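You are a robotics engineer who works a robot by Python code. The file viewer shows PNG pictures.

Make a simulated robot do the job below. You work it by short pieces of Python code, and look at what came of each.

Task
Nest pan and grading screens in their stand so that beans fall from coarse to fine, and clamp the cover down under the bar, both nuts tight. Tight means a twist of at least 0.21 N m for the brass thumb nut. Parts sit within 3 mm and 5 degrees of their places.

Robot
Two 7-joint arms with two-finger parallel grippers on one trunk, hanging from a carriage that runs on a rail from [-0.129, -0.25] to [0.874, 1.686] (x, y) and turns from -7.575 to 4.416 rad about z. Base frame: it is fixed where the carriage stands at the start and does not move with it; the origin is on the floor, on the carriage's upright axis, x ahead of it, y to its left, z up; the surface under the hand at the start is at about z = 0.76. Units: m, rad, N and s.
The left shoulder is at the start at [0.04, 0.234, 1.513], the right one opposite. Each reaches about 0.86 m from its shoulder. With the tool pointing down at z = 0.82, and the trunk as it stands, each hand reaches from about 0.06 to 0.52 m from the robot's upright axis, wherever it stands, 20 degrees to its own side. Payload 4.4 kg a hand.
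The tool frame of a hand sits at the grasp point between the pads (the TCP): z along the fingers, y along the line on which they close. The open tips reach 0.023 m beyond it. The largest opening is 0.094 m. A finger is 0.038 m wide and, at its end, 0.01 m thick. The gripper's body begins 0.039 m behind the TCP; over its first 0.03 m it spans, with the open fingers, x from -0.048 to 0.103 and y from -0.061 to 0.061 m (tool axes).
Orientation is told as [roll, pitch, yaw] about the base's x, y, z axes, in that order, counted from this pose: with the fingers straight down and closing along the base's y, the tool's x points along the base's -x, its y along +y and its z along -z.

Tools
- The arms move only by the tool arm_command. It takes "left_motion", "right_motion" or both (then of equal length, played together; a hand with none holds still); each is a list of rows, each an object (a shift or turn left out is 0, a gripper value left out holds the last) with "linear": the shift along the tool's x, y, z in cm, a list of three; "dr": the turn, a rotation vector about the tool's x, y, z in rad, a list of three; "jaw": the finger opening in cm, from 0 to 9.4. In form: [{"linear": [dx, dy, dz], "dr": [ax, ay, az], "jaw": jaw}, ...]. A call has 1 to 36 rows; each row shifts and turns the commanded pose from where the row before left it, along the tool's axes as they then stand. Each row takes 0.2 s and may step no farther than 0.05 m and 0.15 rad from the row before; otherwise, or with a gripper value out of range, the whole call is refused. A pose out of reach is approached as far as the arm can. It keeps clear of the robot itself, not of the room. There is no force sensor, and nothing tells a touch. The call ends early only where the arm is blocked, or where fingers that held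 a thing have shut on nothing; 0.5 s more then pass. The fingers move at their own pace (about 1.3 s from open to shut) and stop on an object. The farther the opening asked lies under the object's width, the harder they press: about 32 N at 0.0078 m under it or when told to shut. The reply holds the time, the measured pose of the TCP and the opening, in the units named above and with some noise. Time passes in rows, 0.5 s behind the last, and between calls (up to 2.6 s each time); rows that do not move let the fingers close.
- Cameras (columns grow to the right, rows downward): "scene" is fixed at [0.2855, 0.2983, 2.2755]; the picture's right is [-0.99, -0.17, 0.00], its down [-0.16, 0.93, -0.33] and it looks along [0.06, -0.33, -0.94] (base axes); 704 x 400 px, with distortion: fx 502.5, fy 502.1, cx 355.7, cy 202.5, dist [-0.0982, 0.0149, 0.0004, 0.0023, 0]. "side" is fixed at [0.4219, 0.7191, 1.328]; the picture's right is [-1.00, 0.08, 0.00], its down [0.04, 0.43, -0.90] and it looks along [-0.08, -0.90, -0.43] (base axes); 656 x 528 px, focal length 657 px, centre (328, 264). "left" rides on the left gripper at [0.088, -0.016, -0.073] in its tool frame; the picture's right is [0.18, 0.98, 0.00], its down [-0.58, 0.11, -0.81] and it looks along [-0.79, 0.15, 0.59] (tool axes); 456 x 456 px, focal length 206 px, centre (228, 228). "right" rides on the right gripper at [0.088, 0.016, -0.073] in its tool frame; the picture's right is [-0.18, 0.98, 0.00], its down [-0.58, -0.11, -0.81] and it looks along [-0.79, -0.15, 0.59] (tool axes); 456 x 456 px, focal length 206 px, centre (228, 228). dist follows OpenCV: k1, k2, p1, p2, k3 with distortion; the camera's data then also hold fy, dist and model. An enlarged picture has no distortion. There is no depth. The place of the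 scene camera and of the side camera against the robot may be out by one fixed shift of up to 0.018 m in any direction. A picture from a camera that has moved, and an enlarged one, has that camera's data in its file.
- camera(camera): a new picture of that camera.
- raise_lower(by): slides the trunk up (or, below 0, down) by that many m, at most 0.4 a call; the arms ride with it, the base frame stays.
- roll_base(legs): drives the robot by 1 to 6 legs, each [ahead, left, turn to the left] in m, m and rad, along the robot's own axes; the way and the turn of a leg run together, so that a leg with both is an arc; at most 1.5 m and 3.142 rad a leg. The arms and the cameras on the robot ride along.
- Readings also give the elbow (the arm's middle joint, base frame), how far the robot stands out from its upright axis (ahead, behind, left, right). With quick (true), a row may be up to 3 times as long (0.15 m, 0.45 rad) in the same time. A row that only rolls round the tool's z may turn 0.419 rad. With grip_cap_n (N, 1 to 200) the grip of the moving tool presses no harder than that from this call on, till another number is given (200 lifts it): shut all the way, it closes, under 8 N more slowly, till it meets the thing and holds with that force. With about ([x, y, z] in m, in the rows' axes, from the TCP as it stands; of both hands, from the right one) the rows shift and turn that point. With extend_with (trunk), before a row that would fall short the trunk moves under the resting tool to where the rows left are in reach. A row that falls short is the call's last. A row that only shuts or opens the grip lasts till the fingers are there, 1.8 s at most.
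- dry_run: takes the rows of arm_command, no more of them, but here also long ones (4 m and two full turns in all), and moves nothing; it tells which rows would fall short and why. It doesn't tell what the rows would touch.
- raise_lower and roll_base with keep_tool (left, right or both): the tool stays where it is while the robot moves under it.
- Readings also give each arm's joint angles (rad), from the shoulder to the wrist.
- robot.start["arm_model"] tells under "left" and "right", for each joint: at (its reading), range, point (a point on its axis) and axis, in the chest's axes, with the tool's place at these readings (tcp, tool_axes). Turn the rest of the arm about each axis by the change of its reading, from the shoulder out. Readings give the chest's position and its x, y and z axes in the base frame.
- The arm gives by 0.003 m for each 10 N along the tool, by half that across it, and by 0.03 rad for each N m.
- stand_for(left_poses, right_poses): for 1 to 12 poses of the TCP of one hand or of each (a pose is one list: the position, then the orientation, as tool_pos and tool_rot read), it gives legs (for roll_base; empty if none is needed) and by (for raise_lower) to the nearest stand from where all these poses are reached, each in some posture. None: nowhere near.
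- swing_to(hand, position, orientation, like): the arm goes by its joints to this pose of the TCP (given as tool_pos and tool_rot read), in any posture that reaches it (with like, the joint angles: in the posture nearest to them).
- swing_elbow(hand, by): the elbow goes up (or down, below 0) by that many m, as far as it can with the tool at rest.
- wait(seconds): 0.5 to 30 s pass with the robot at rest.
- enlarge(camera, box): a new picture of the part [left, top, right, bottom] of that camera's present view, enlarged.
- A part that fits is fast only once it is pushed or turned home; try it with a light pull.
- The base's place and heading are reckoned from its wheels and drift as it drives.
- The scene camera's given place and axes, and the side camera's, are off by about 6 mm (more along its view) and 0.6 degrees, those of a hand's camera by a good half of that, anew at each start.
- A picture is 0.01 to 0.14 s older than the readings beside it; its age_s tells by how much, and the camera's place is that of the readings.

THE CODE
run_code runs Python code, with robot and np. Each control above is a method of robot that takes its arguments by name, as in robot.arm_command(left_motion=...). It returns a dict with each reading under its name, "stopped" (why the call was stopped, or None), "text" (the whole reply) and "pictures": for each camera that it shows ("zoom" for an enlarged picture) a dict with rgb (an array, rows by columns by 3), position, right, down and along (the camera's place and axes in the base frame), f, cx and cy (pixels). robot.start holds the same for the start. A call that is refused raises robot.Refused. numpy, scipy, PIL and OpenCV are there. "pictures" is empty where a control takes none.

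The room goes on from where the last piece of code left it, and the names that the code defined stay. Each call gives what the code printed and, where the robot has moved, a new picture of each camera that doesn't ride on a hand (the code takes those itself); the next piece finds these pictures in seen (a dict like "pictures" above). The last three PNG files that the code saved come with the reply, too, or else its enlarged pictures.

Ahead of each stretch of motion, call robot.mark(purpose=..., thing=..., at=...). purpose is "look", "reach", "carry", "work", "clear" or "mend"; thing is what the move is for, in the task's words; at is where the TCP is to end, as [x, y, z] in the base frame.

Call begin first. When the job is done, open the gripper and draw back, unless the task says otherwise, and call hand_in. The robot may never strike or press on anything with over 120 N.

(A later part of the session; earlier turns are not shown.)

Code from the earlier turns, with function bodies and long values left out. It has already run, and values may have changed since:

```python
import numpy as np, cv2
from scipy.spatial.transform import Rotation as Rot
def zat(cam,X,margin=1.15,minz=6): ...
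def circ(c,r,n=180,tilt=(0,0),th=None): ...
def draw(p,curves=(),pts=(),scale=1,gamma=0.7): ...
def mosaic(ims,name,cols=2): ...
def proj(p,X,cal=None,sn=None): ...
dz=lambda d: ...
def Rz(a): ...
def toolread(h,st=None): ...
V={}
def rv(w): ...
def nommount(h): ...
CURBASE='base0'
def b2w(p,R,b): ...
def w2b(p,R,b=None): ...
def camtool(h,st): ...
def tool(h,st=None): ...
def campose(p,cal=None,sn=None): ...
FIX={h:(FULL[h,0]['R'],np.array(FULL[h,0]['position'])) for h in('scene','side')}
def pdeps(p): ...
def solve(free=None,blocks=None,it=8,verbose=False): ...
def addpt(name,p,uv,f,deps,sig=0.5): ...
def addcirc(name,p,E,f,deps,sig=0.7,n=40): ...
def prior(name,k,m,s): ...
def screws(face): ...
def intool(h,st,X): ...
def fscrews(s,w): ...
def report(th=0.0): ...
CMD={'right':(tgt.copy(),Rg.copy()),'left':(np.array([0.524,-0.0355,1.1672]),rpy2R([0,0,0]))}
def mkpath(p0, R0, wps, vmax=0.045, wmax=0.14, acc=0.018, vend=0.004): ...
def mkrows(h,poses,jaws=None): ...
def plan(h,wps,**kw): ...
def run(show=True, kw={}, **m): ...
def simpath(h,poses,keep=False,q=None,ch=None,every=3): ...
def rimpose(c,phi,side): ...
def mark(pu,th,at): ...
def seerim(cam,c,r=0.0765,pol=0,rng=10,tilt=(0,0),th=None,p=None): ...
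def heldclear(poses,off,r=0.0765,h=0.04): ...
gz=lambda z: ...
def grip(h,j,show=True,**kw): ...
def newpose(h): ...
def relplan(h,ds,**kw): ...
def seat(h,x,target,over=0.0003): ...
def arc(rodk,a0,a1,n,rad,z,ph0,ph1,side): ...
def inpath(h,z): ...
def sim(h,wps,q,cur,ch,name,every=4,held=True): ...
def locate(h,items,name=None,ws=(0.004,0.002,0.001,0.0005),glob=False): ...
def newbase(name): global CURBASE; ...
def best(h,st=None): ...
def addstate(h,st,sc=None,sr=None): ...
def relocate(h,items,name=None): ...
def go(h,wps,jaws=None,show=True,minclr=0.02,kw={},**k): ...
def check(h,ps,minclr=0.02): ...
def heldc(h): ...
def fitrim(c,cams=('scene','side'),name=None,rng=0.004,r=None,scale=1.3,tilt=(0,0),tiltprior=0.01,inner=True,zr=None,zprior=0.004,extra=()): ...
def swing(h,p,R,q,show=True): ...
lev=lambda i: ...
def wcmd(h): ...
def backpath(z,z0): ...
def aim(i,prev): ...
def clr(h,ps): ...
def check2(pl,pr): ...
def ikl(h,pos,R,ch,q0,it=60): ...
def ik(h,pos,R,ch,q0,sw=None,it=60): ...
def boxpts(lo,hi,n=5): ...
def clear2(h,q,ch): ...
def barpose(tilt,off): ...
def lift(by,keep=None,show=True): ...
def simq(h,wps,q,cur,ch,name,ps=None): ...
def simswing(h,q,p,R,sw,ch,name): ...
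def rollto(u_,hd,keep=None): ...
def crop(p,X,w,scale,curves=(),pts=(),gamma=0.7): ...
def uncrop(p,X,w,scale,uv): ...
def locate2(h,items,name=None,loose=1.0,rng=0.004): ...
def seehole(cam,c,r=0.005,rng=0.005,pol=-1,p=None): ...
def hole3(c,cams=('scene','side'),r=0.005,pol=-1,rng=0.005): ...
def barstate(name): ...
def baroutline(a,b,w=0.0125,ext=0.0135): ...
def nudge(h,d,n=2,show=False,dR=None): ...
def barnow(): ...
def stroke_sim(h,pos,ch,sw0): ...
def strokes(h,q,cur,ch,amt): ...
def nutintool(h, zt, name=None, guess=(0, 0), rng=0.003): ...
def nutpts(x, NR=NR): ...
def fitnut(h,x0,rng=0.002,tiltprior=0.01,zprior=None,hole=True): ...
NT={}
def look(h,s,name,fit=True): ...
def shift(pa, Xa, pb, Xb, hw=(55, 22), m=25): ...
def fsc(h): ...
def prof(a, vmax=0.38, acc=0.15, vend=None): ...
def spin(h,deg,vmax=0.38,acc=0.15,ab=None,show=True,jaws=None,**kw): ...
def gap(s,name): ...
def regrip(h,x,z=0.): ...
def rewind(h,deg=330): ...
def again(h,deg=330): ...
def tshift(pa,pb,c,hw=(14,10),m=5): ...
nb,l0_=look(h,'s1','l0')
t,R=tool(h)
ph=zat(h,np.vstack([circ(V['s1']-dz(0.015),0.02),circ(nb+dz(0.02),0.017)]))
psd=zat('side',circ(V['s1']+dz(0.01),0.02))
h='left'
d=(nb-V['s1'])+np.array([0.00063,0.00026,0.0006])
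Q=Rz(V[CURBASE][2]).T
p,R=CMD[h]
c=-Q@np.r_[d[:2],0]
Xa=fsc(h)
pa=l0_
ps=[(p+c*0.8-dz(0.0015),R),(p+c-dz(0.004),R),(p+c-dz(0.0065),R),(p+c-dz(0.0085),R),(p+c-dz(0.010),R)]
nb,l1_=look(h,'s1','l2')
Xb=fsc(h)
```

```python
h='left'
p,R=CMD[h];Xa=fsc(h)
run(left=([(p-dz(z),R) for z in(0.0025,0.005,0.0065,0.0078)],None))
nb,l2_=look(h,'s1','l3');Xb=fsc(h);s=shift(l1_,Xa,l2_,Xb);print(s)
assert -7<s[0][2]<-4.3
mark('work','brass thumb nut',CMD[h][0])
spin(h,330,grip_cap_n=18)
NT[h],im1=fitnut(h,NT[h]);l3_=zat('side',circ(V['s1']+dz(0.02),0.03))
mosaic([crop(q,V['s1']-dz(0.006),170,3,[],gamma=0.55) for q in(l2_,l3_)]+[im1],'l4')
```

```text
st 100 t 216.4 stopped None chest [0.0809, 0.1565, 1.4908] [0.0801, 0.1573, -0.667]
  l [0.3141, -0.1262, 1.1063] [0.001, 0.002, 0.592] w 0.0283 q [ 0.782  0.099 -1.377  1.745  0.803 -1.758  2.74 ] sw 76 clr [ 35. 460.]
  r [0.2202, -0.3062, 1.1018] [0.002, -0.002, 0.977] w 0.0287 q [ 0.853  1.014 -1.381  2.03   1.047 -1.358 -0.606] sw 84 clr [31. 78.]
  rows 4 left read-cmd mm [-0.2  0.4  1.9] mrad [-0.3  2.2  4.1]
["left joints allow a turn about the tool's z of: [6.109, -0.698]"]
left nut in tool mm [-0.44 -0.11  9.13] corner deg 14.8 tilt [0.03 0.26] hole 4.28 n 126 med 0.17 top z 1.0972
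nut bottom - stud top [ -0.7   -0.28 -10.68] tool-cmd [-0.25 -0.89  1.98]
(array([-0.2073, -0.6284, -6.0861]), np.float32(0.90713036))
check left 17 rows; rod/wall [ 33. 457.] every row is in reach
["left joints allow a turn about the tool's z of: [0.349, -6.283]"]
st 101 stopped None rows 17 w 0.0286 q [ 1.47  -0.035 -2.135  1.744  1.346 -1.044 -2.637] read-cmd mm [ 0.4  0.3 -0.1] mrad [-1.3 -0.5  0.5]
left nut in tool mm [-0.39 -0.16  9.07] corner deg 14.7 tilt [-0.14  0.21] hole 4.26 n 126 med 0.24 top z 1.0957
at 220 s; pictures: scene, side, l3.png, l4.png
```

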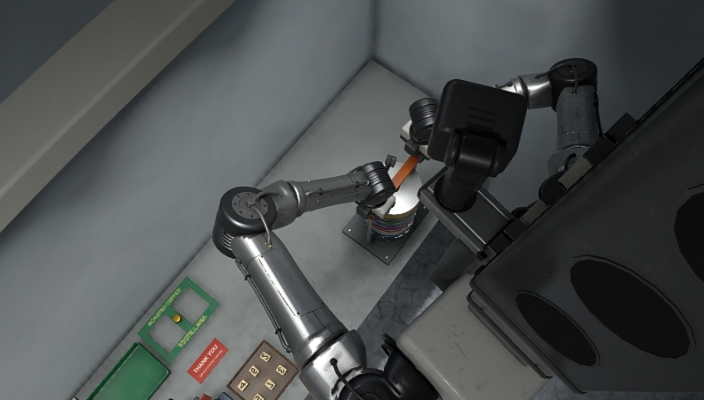

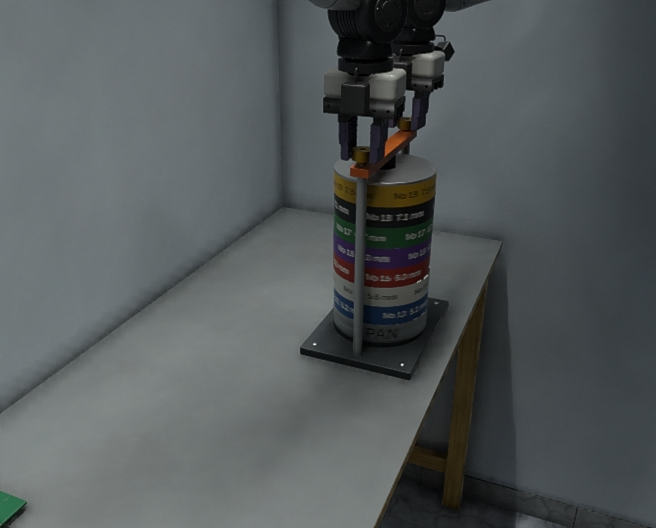

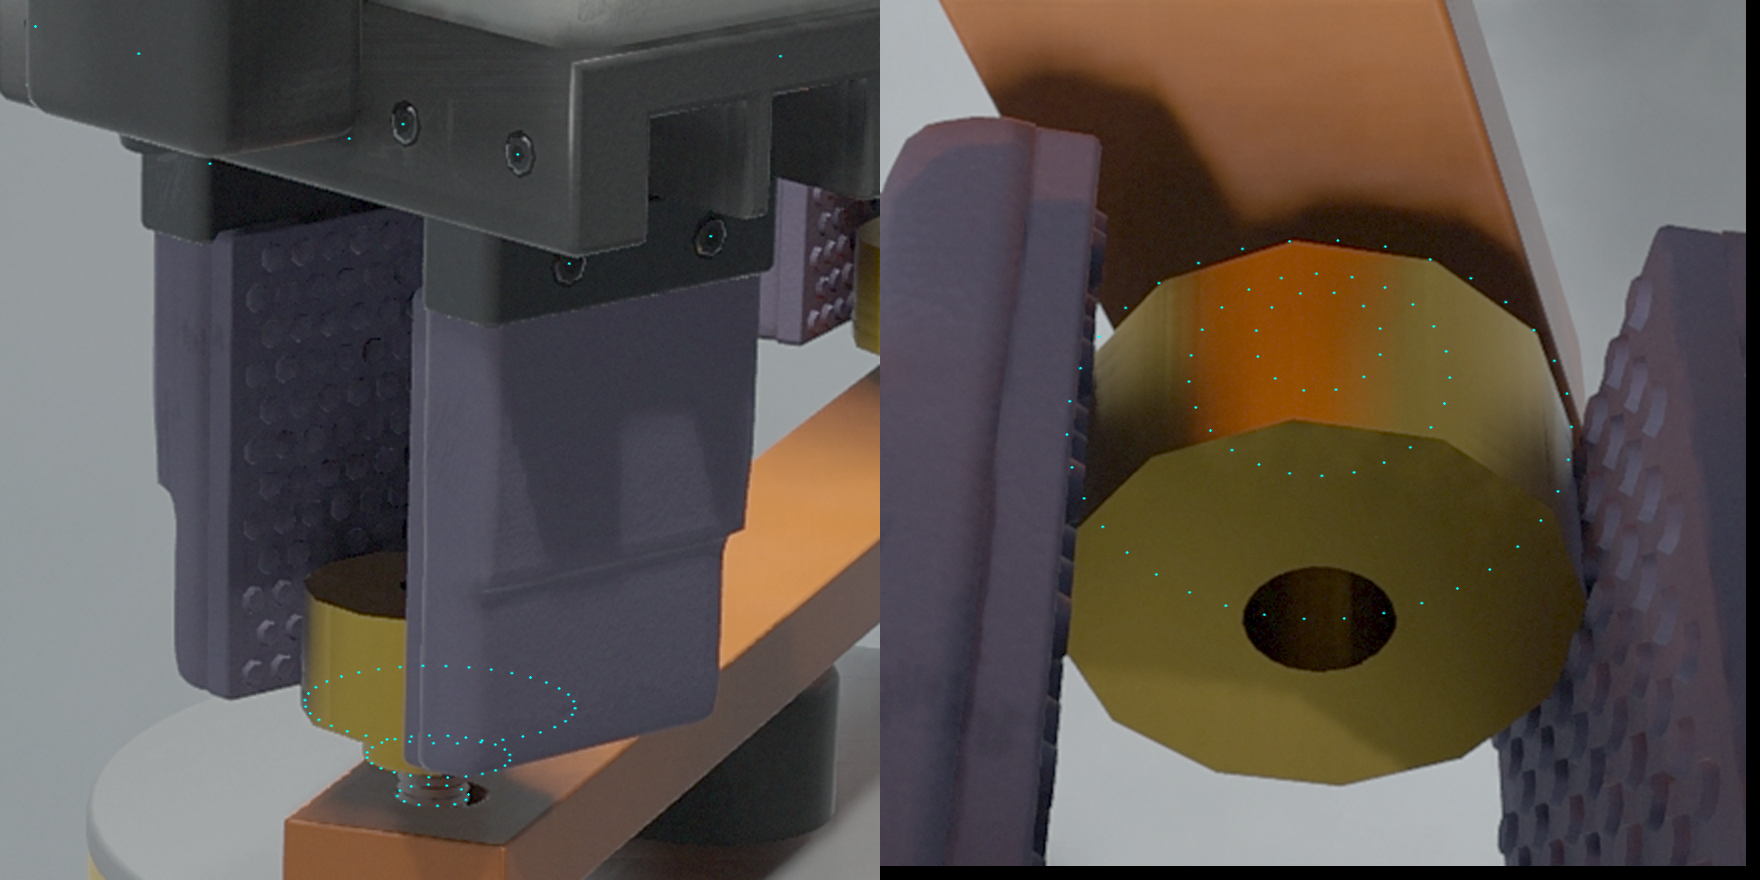

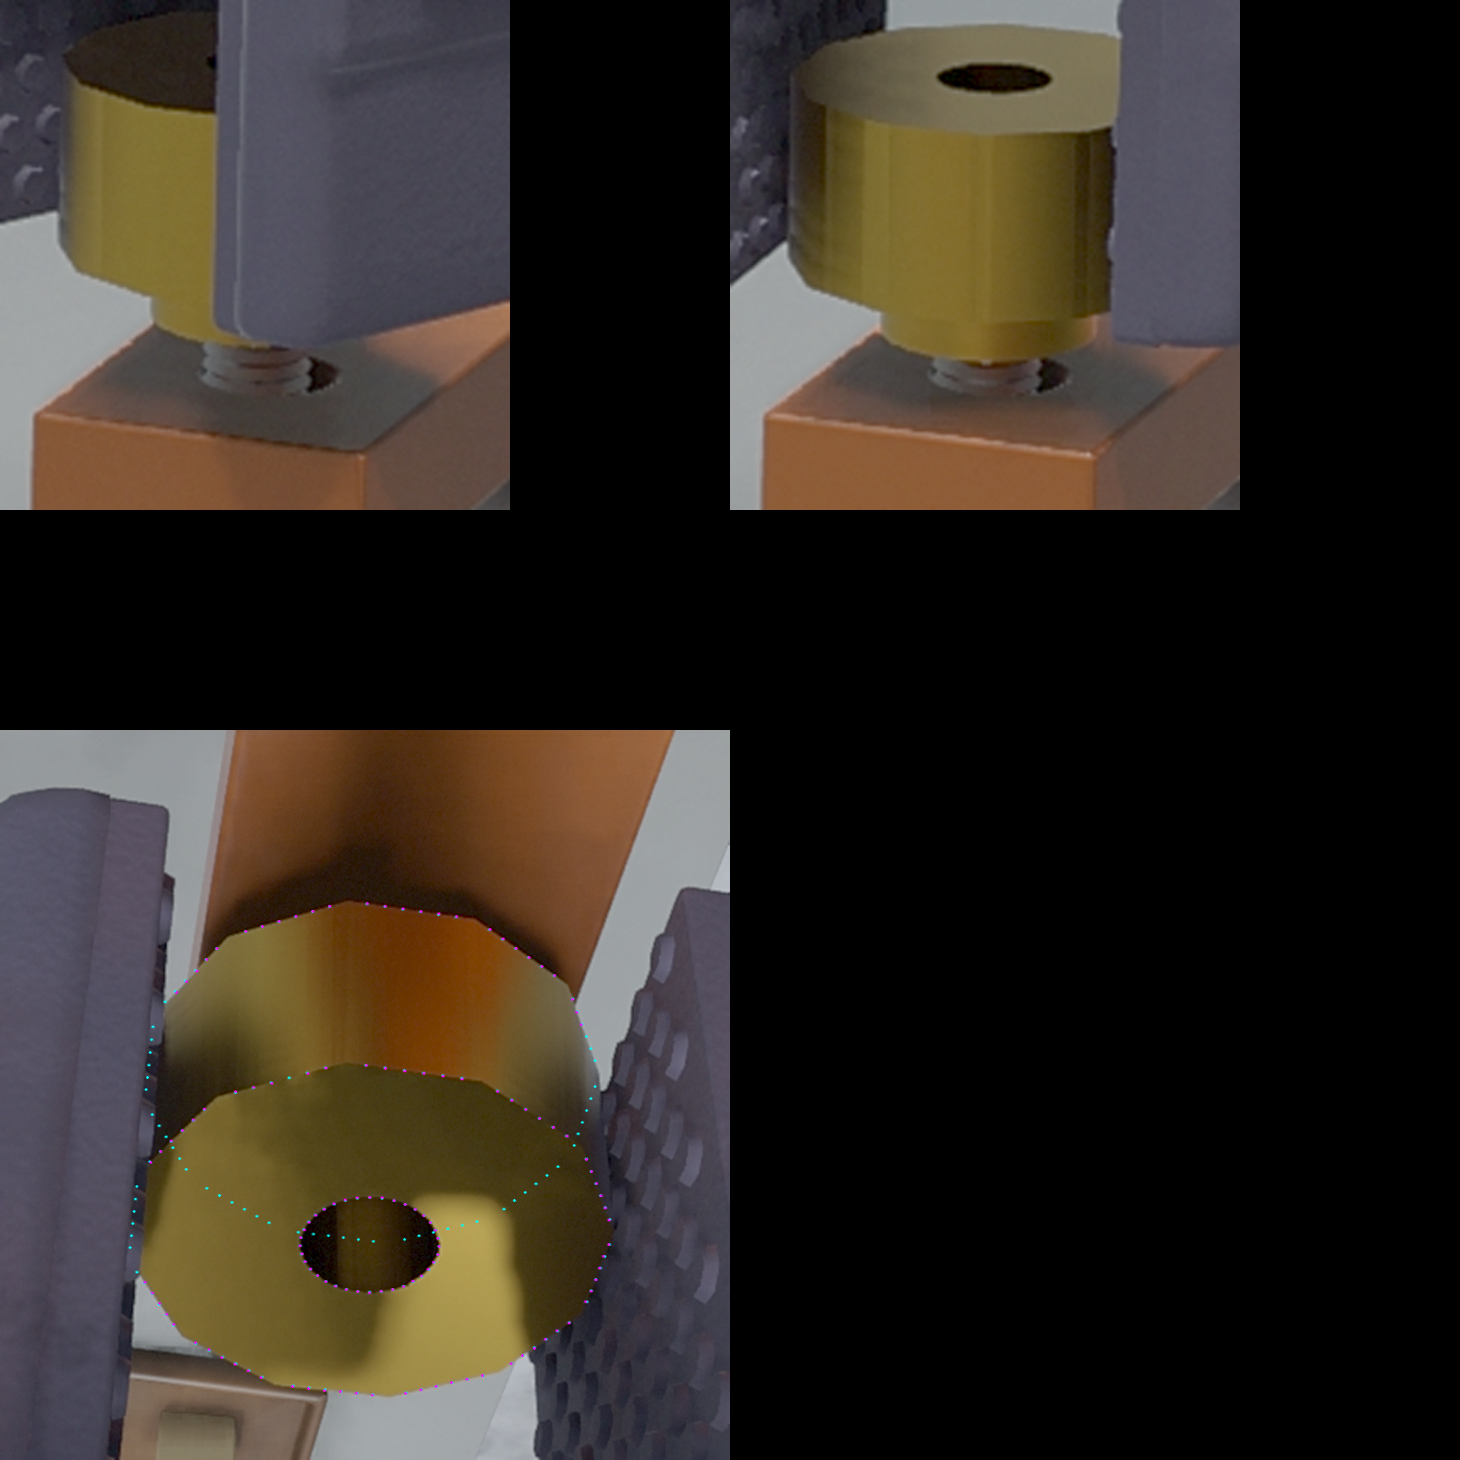

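```python
h='left';LP=[l3_]
c3=proj(l3_,V['s1']+dz(0.008))[0];mm3=np.linalg.norm(V['s1']-FIX['side'][1])/l3_['f']*1e3
for k in range(2):
    again(h)
    spin(h,330)
    NT[h],im1=fitnut(h,NT[h]);LP.append(zat('side',circ(V['s1']+dz(0.02),0.03)))
    s=tshift(LP[-2],LP[-1],c3+[0,5*k],hw=(24,8),m=8)*mm3;print('sank',s)
    assert 0.95<s[1]<1.3 and abs(np.degrees(NT[h][3])%30-15)<1
mosaic([crop(q,V['s1']-dz(0.006),170,3,[],gamma=0.55) for q in LP],'l5')
```

```text
["left joints allow a turn about the tool's z of: [0.349, -6.283]"]
check left 16 rows; rod/wall [ 33. 460.] every row is in reach
["left joints allow a turn about the tool's z of: [6.109, -0.698]"]
st 103 stopped None rows 16 w 0.0394 q [ 0.794  0.103 -1.389  1.744  0.817 -1.745  2.754] read-cmd mm [ 0.1 -0.1  1.1] mrad [0.8 4.2 7.1]
left nut in tool mm [-0.23  0.04  8.97] corner deg 14.6 tilt [0.15 0.12] hole 4.28 n 136 med 0.24 top z 1.0964
["left joints allow a turn about the tool's z of: [6.109, -0.698]"]
left nut in tool mm [-0.28 -0.12  8.69] corner deg 14.6 tilt [0.03 0.48] hole 4.27 n 125 med 0.17 top z 1.0959
check left 17 rows; rod/wall [ 33. 457.] every row is in reach
["left joints allow a turn about the tool's z of: [0.349, -6.283]"]
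st 105 stopped None rows 17 w 0.0286 q [ 1.47  -0.035 -2.136  1.742  1.347 -1.044 -2.642] read-cmd mm [-0.6  0.3 -0.9] mrad [-0.4 -0.9 -3.5]
left nut in tool mm [-0.17 -0.16  8.6 ] corner deg 14.6 tilt [-0.11  0.31] hole 4.26 n 122 med 0.21 top z 1.095
sank [-0.0344  1.1273]
["left joints allow a turn about the tool's z of: [0.349, -6.283]"]
check left 16 rows; rod/wall [ 33. 460.] every row is in reach
["left joints allow a turn about the tool's z of: [6.109, -0.698]"]
st 107 stopped None rows 16 w 0.0397 q [ 0.798  0.103 -1.398  1.74   0.815 -1.744  2.758] read-cmd mm [-0.2  0.3  0.5] mrad [ 3.9 -2.2  5.1]
left nut in tool mm [0.06 0.27 9.45] corner deg 14.6 tilt [0.09 0.51] hole 4.28 n 133 med 0.22 top z 1.095
["left joints allow a turn about the tool's z of: [6.109, -0.698]"]
left nut in tool mm [-0.34 -0.11  9.65] corner deg 14.7 tilt [0.16 0.51] hole 4.27 n 121 med 0.16 top z 1.0952
check left 17 rows; rod/wall [ 33. 457.] every row is in reach
["left joints allow a turn about the tool's z of: [0.349, -6.283]"]
st 109 stopped None rows 17 w 0.0287 q [ 1.477 -0.04  -2.143  1.742  1.354 -1.035 -2.639] read-cmd mm [-0.5  0.6 -0.6] mrad [ 1.8 -0.9 -0.5]
left nut in tool mm [-0.3  -0.15  9.63] corner deg 14.6 tilt [-0.14  0.34] hole 4.26 n 126 med 0.22 top z 1.0942
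sank [-0.063  1.139]
at 239 s; pictures: scene, side, l5.png
```

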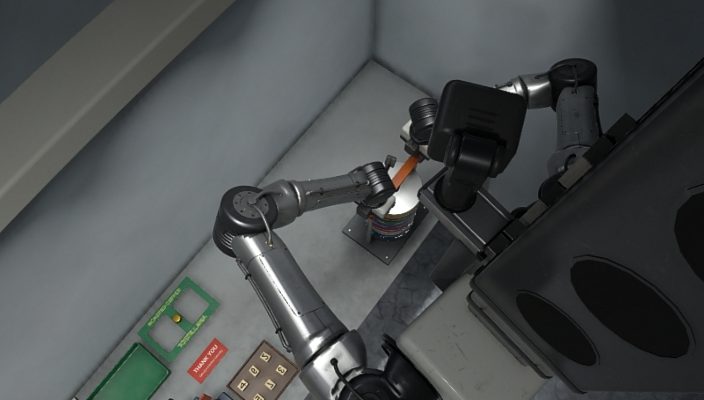

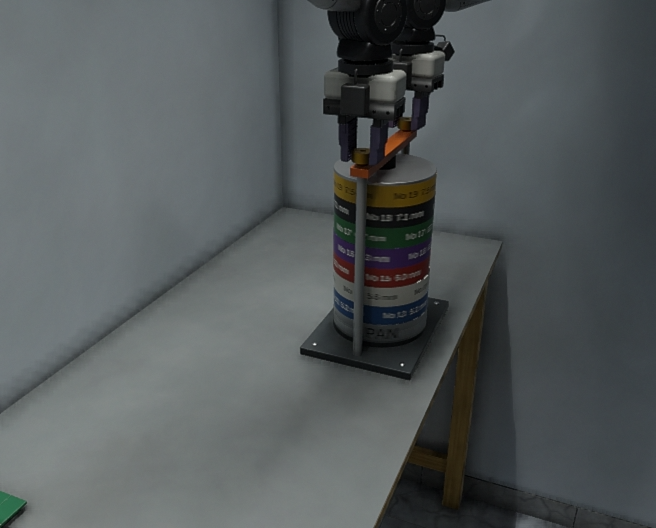

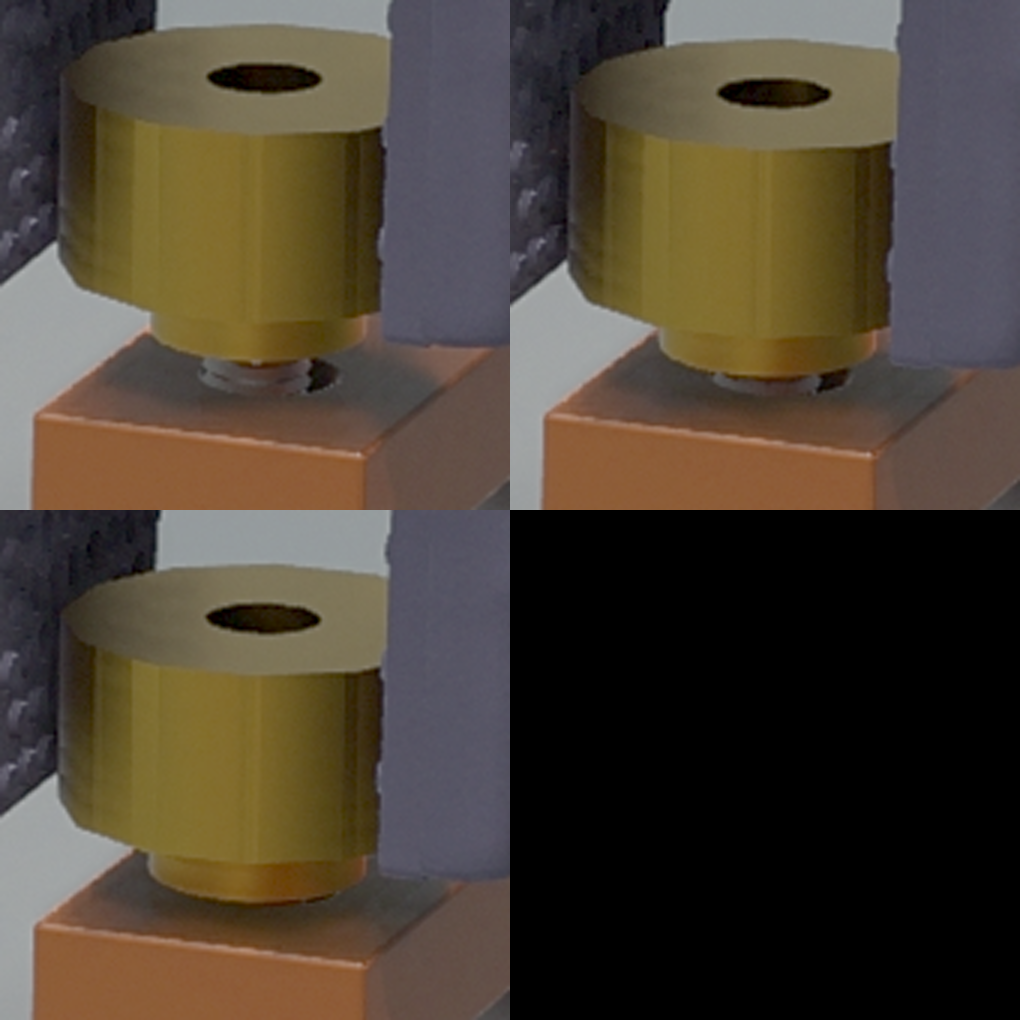

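```python
h='left'
def meas(tagn=''):
    q=zat('side',circ(V['s1']+dz(0.005),0.03));return q
m0_=meas();mm=np.linalg.norm(V['s1']-FIX['side'][1])/m0_['f']*1e3/np.cos(np.radians(15.8))
cb=proj(m0_,V['s1']-dz(0.015))[0]
def barmove(q,q0=None): q0=q0 or m0_;return np.round(tshift(q0,q,cb+[37,72],hw=(14,12))*mm,3),np.round(tshift(q0,q,cb+[-74,60],hw=(14,12))*mm,3)
again(h)
spin(h,300,vmax=0.33,acc=0.11)
NT[h],im1=fitnut(h,NT[h]);m1_=meas();print(barmove(m1_))
mosaic([crop(q,V['s1']-dz(0.012),220,3,[],gamma=0.55) for q in (m0_,m1_)],'l6')
```

```text
["left joints allow a turn about the tool's z of: [0.349, -6.283]"]
check left 16 rows; rod/wall [ 33. 460.] every row is in reach
["left joints allow a turn about the tool's z of: [6.109, -0.698]"]
st 111 stopped None rows 16 w 0.0396 q [ 0.808  0.106 -1.41   1.744  0.826 -1.728  2.768] read-cmd mm [-0.3  0.7  0. ] mrad [-3.1  2.8  8.1]
left nut in tool mm [-0.31  0.22 10.91] corner deg 15.0 tilt [0.   0.15] hole 4.29 n 135 med 0.23 top z 1.094
["left joints allow a turn about the tool's z of: [6.109, -0.698]"]
left nut in tool mm [-0.16 -0.13 10.48] corner deg 14.7 tilt [-0.1   0.05] hole 4.28 n 125 med 0.17 top z 1.094
check left 18 rows; rod/wall [ 33. 464.] every row is in reach
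["left joints allow a turn about the tool's z of: [0.873, -5.934]"]
st 113 stopped None rows 18 w 0.0286 q [ 1.435 -0.016 -2.101  1.74   1.319 -1.084 -2.126] read-cmd mm [ 1.6  0.2 -2.9] mrad [-1.9 -2.1  0.9]
left nut in tool mm [-0.16 -0.15 10.48] corner deg 14.7 tilt [-0.16  0.22] hole 4.29 n 126 med 0.21 top z 1.0924
(array([0.042, 0.018]), array([ 0.047, -0.007]))
at 248 s; pictures: scene, side, l6.png
```

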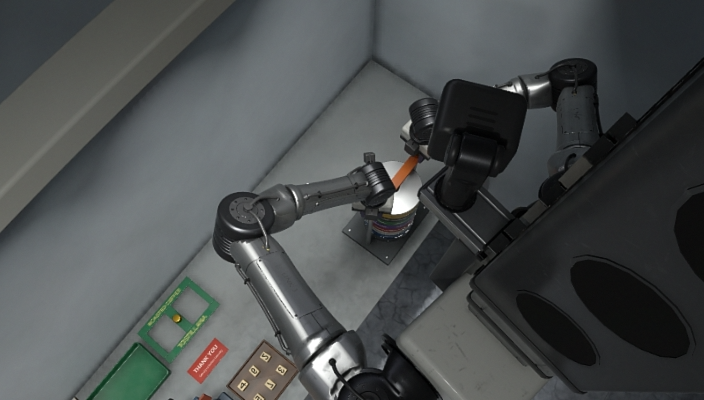

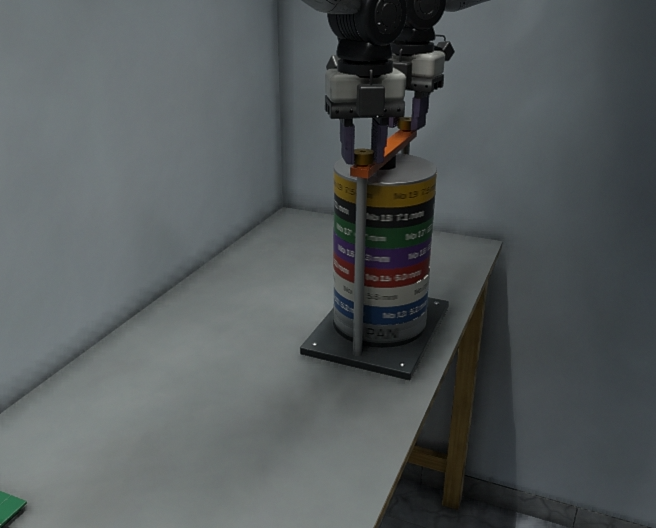

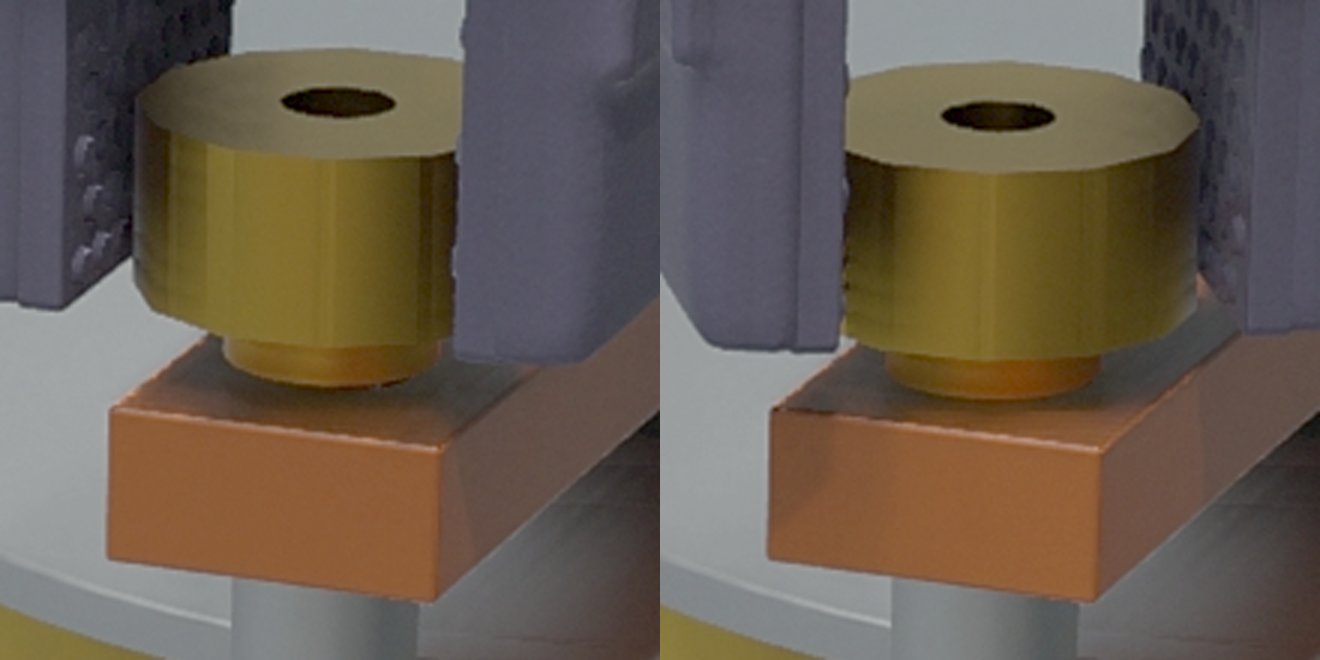

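```python
h='left'
print(robot.start['arm_model']['left']['range'])
spin(h,38,vmax=0.15,acc=0.08)
NT[h],im1=fitnut(h,NT[h]);m2_=meas();print(barmove(m2_))
mosaic([crop(q,V['s1']-dz(0.012),220,3,[],gamma=0.55) for q in (m1_,m2_)],'l7')
```

```text
[[-1.15192, 2.96706], [-0.40143, 2.56563], [-2.56563, 2.56563], [0.03491, 2.51327], [-2.86234, 2.86234], [-2.00713, 2.00713], [-3.00197, 3.00197]]
check left 6 rows; rod/wall [ 33. 456.] every row is in reach
  rows 6 left read-cmd mm [ 1.1  0.4 -3.1] mrad [-0.8  0.6 -0.8]
["left joints allow a turn about the tool's z of: [0.175, -6.283]"]
st 114 stopped None rows 6 w 0.0286 q [ 1.484 -0.045 -2.154  1.74   1.356 -1.019 -2.775] read-cmd mm [ 1.2  0.3 -3.1] mrad [-0.8  0.6 -0.8]
left nut in tool mm [-0.14 -0.13 10.48] corner deg 14.3 tilt [-0.25  0.06] hole 4.26 n 122 med 0.24 top z 1.0924
(array([0.033, 0.039]), array([0.022, 0.024]))
at 250 s; pictures: scene, side, l7.png
```

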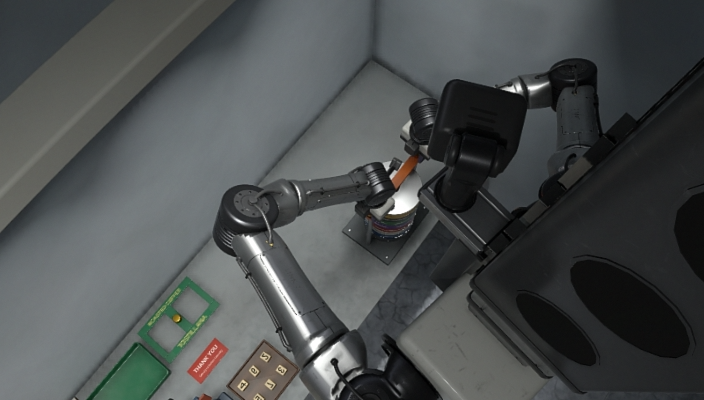

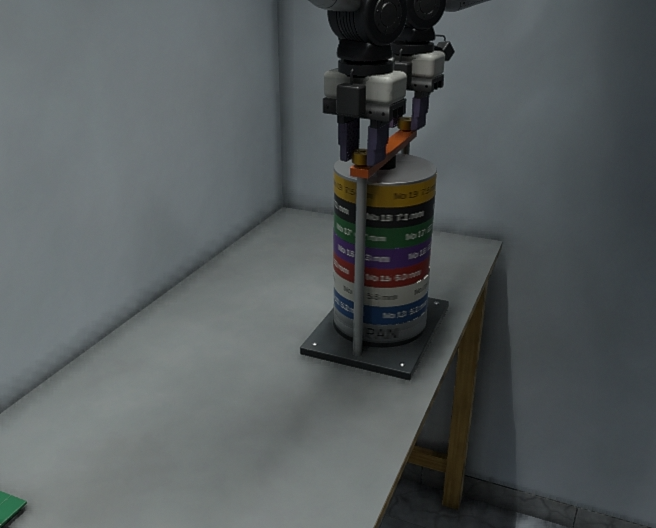

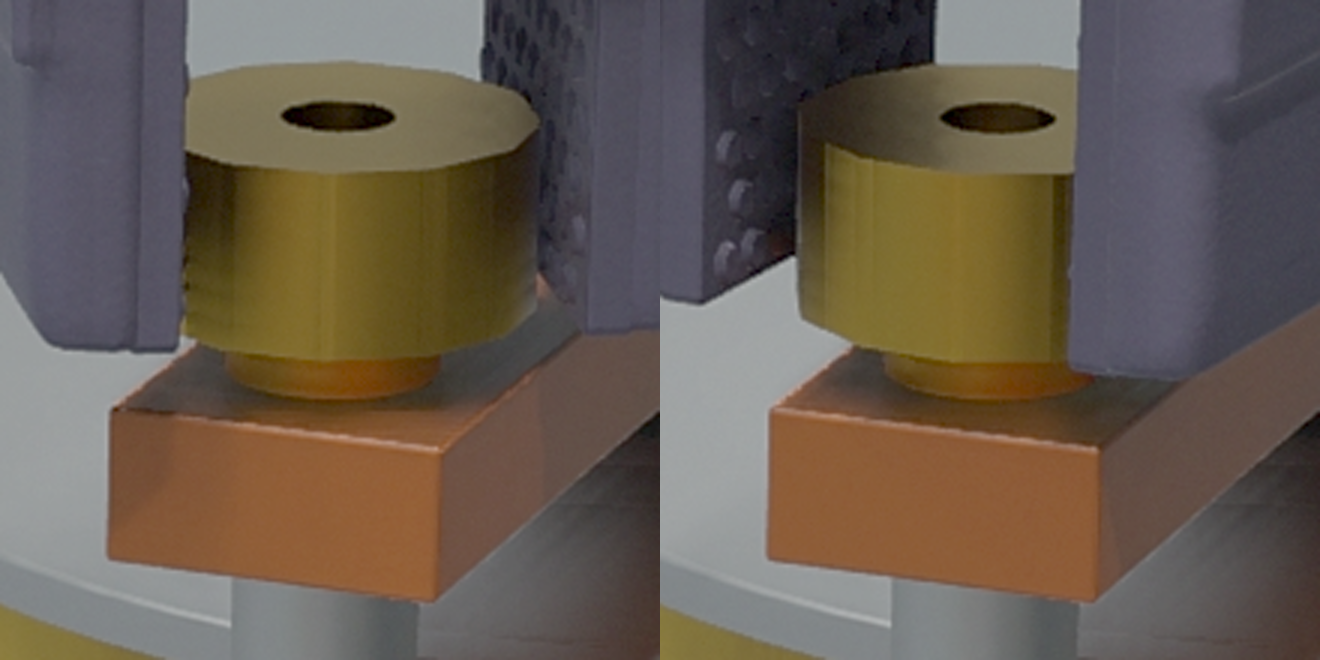

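```python
h='left'
again(h,270)
spin(h,40,vmax=0.15,acc=0.08)
NT[h],im1=fitnut(h,NT[h]);m3_=meas();print(barmove(m3_))
mosaic([crop(q,V['s1']-dz(0.012),220,3,[],gamma=0.55) for q in (m2_,m3_)],'l8')
```

```text
["left joints allow a turn about the tool's z of: [0.175, -6.283]"]
check left 13 rows; rod/wall [ 33. 458.] every row is in reach
["left joints allow a turn about the tool's z of: [4.887, -1.745]"]
st 116 stopped None rows 13 w 0.0398 q [ 1.012  0.117 -1.632  1.74   1.005 -1.545  1.716] read-cmd mm [ 0.1 -0.3 -1. ] mrad [1.4 3.9 2. ]
left nut in tool mm [ 0.84  0.98 11.19] corner deg 14.8 tilt [-0.19  0.19] hole 4.28 n 136 med 0.18 top z 1.0926
["left joints allow a turn about the tool's z of: [4.887, -1.745]"]
left nut in tool mm [-0.06 -0.13 10.8 ] corner deg 15.1 tilt [-0.22  0.17] hole 4.28 n 123 med 0.16 top z 1.0931
w 0.0287
check left 6 rows; rod/wall [ 33. 518.] every row is in reach
["left joints allow a turn about the tool's z of: [4.189, -2.443]"]
st 118 stopped None rows 6 w 0.0287 q [ 1.107  0.106 -1.737  1.742  1.08  -1.454  1.075] read-cmd mm [ 0.4 -0.3 -1.3] mrad [3.  4.  4.1]
left nut in tool mm [-0.06 -0.12 10.81] corner deg 15.0 tilt [-0.19  0.16] hole 4.3 n 119 med 0.12 top z 1.0928
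(array([-0.012,  0.095]), array([-0.064,  0.132]))
at 257 s; pictures: scene, side, l8.png
```

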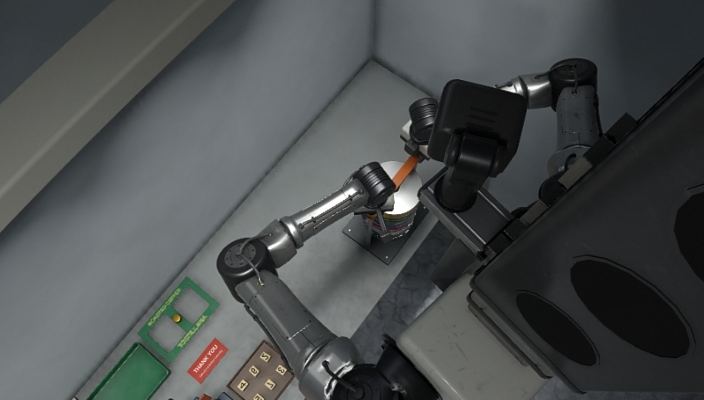

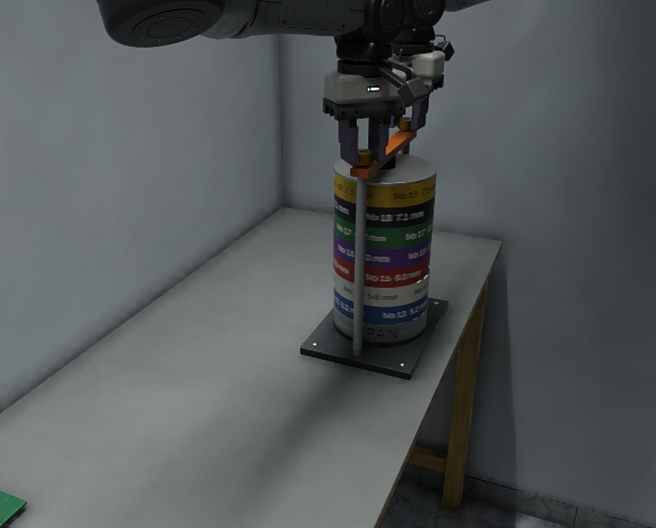

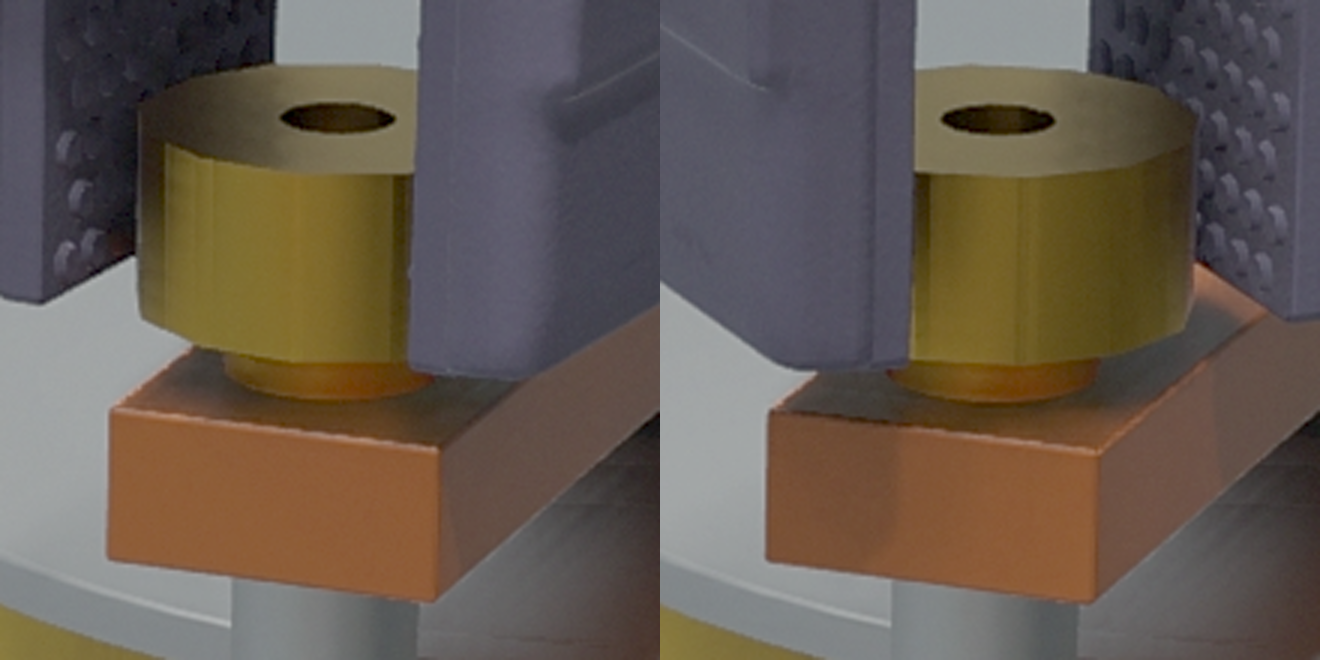

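```python
h='left'
ch_=proj(m0_,V['s1']+dz(0.005))[0]
def nutmove(q,q0): return np.round(tshift(q0,q,ch_,hw=(26,9))*mm,3)
print(nutmove(m2_,m1_),nutmove(m3_,m2_))
MS=[m3_];TOT={'left':1368,'right':1420}
for deg in(50,40):
    a0=np.degrees(NT[h][3])%30
    spin(h,deg,vmax=0.15,acc=0.08);TOT[h]+=deg
    NT[h],im1=fitnut(h,NT[h]);MS.append(meas());nm=nutmove(MS[-1],MS[-2]);print(TOT,'bar',barmove(MS[-1]),'nut',nm,'expected',deg/360*1.25)
    if abs(np.degrees(NT[h][3])%30-a0)>0.6 or nm[1]<0.6*deg/360*1.25: break
mosaic([crop(q,V['s1']-dz(0.012),220,3,[],gamma=0.55) for q in MS[-2:]]+[im1],'l9')
```

```text
[-0.086  0.14 ] [0.162 0.136]
check left 7 rows; rod/wall [ 33. 517.] every row is in reach
["left joints allow a turn about the tool's z of: [3.316, -3.316]"]
st 119 stopped None rows 7 w 0.0287 q [ 1.213  0.086 -1.854  1.744  1.157 -1.344  0.255] read-cmd mm [-0.4  0.9 -1.5] mrad [1.1 1.7 3.7]
left nut in tool mm [-0.06 -0.12 10.82] corner deg 15.0 tilt [-0.19  0.34] hole 4.3 n 123 med 0.19 top z 1.092
{'left': 1418, 'right': 1420} bar (array([-0.25 ,  0.268]), array([-0.266,  0.304])) nut [-0.025  0.168] expected 0.1736111111111111
check left 6 rows; rod/wall [ 33. 516.] every row is in reach
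["left joints allow a turn about the tool's z of: [2.618, -4.014]"]
st 120 stopped None rows 6 w 0.0288 q [ 1.29   0.056 -1.939  1.742  1.21  -1.264 -0.393] read-cmd mm [-0.4  0.4 -1.5] mrad [ 0.7 -6.  14.9]
left nut in tool mm [ 0.1  -0.15 11.01] corner deg 13.9 tilt [-0.06  0.06] hole 4.3 n 122 med 0.2 top z 1.0918
Traceback (most recent call last):
  File "code101", line 9, in <module>
    NT[h],im1=fitnut(h,NT[h]);MS.append(meas());nm=nutmove(MS[-1],MS[-2]);print(TOT,'bar',barmove(MS[-1]),'nut',nm,'expected',deg/360*1.25)
                                                   ~~~~~~~^^^^^^^^^^^^^^^
  File "code101", line 3, in nutmove
    def nutmove(q,q0): return np.round(tshift(q0,q,ch_,hw=(26,9))*mm,3)
                                       ~~~~~~^^^^^^^^^^^^^^^^^^^^
  File "code91", line 5, in tshift
    return np.array([i+pk(*S_[j,i-1:i+2]),j+pk(*S_[j-1:j+2,i])])-m
                                            ~~^^^^^^^^^^^^^^^^
TypeError: tshift.<locals>.<lambda>() missing 3 required positional arguments: 'a', 'b', and 'c'
at 260 s; pictures: scene, side, 711_zoom.png, 715_zoom.png, 717_zoom.png
```

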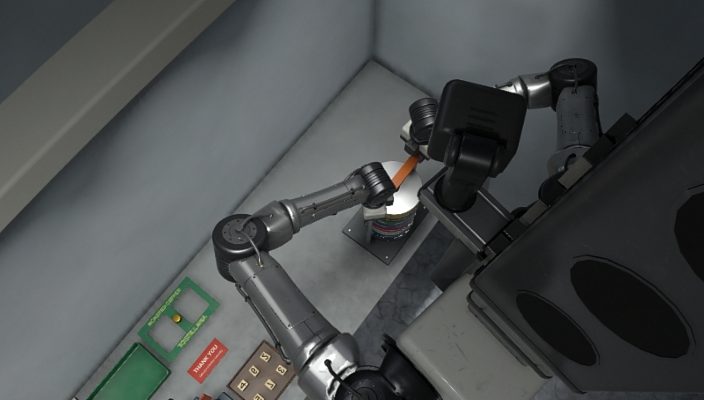

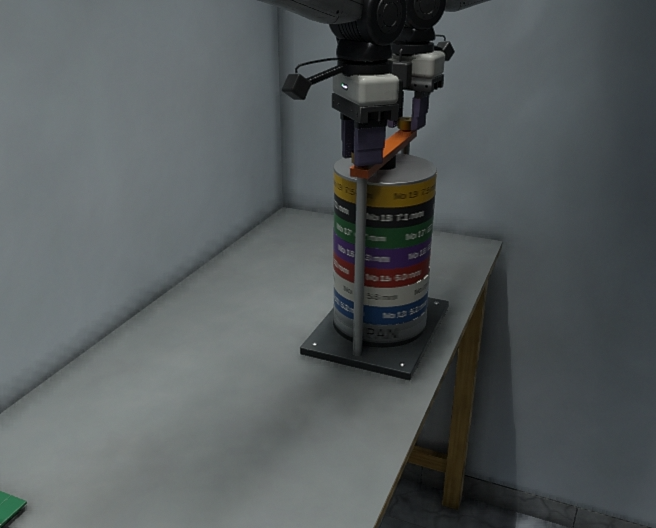

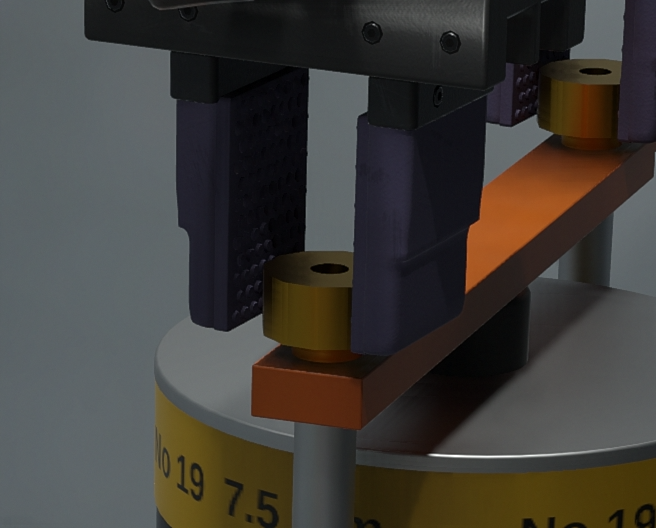

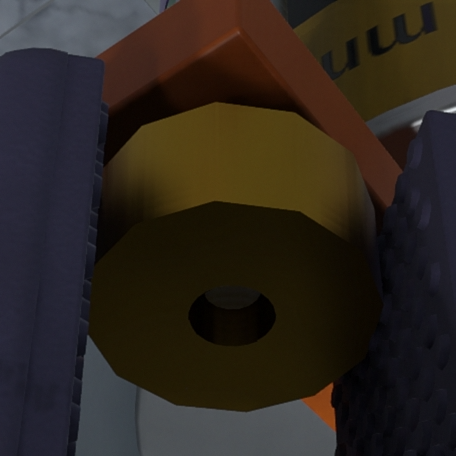

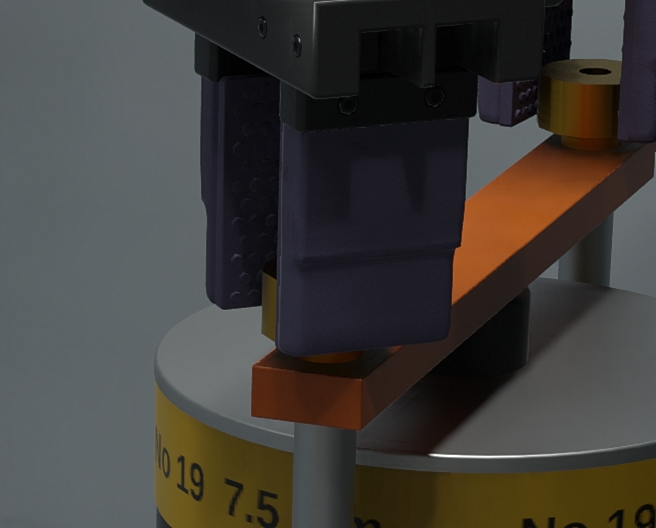

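```python
print('bar',barmove(MS[-1]))
h='right'
NT[h],im0=fitnut(h,NT[h])
pr,Rr=toolread(h);print('right before: mrad',np.round(Rot.from_matrix(Rr@CMD[h][1].T).as_rotvec()*1e3,1))
r0_=zat('side',circ(V['s2']+dz(0.005),0.03))
mark('work','brass thumb nut',CMD[h][0])
spin(h,36,vmax=0.15,acc=0.08);TOT[h]+=36
NT[h],im1=fitnut(h,NT[h]);r1_=zat('side',circ(V['s2']+dz(0.005),0.03))
mosaic([crop(q,V['s2']-dz(0.01),170,4,[],gamma=0.55) for q in (r0_,r1_)]+[im0,im1],'r1')
```

```text
bar (array([-0.274,  0.374]), array([-0.251,  0.394]))
right nut in tool mm [0.99 0.09 9.87] corner deg 15.4 tilt [0.18 0.16] hole 4.29 n 125 med 0.16 top z 1.0918
right before: mrad [2.2 3.3 5.2]
check right 6 rows; rod/wall [32. 78.] every row is in reach
["right joints allow a turn about the tool's z of: [3.491, -3.142]"]
st 121 stopped None rows 6 w 0.0287 q [ 0.803  1.007 -1.316  2.03   1.035 -1.389  0.   ] read-cmd mm [-2.5 -0.8 -1.9] mrad [ 1.2  2.6 12.5]
right nut in tool mm [1.12 0.05 9.91] corner deg 14.8 tilt [0.17 0.07] hole 4.3 n 128 med 0.14 top z 1.0916
at 262 s; pictures: scene, side, r1.png
```

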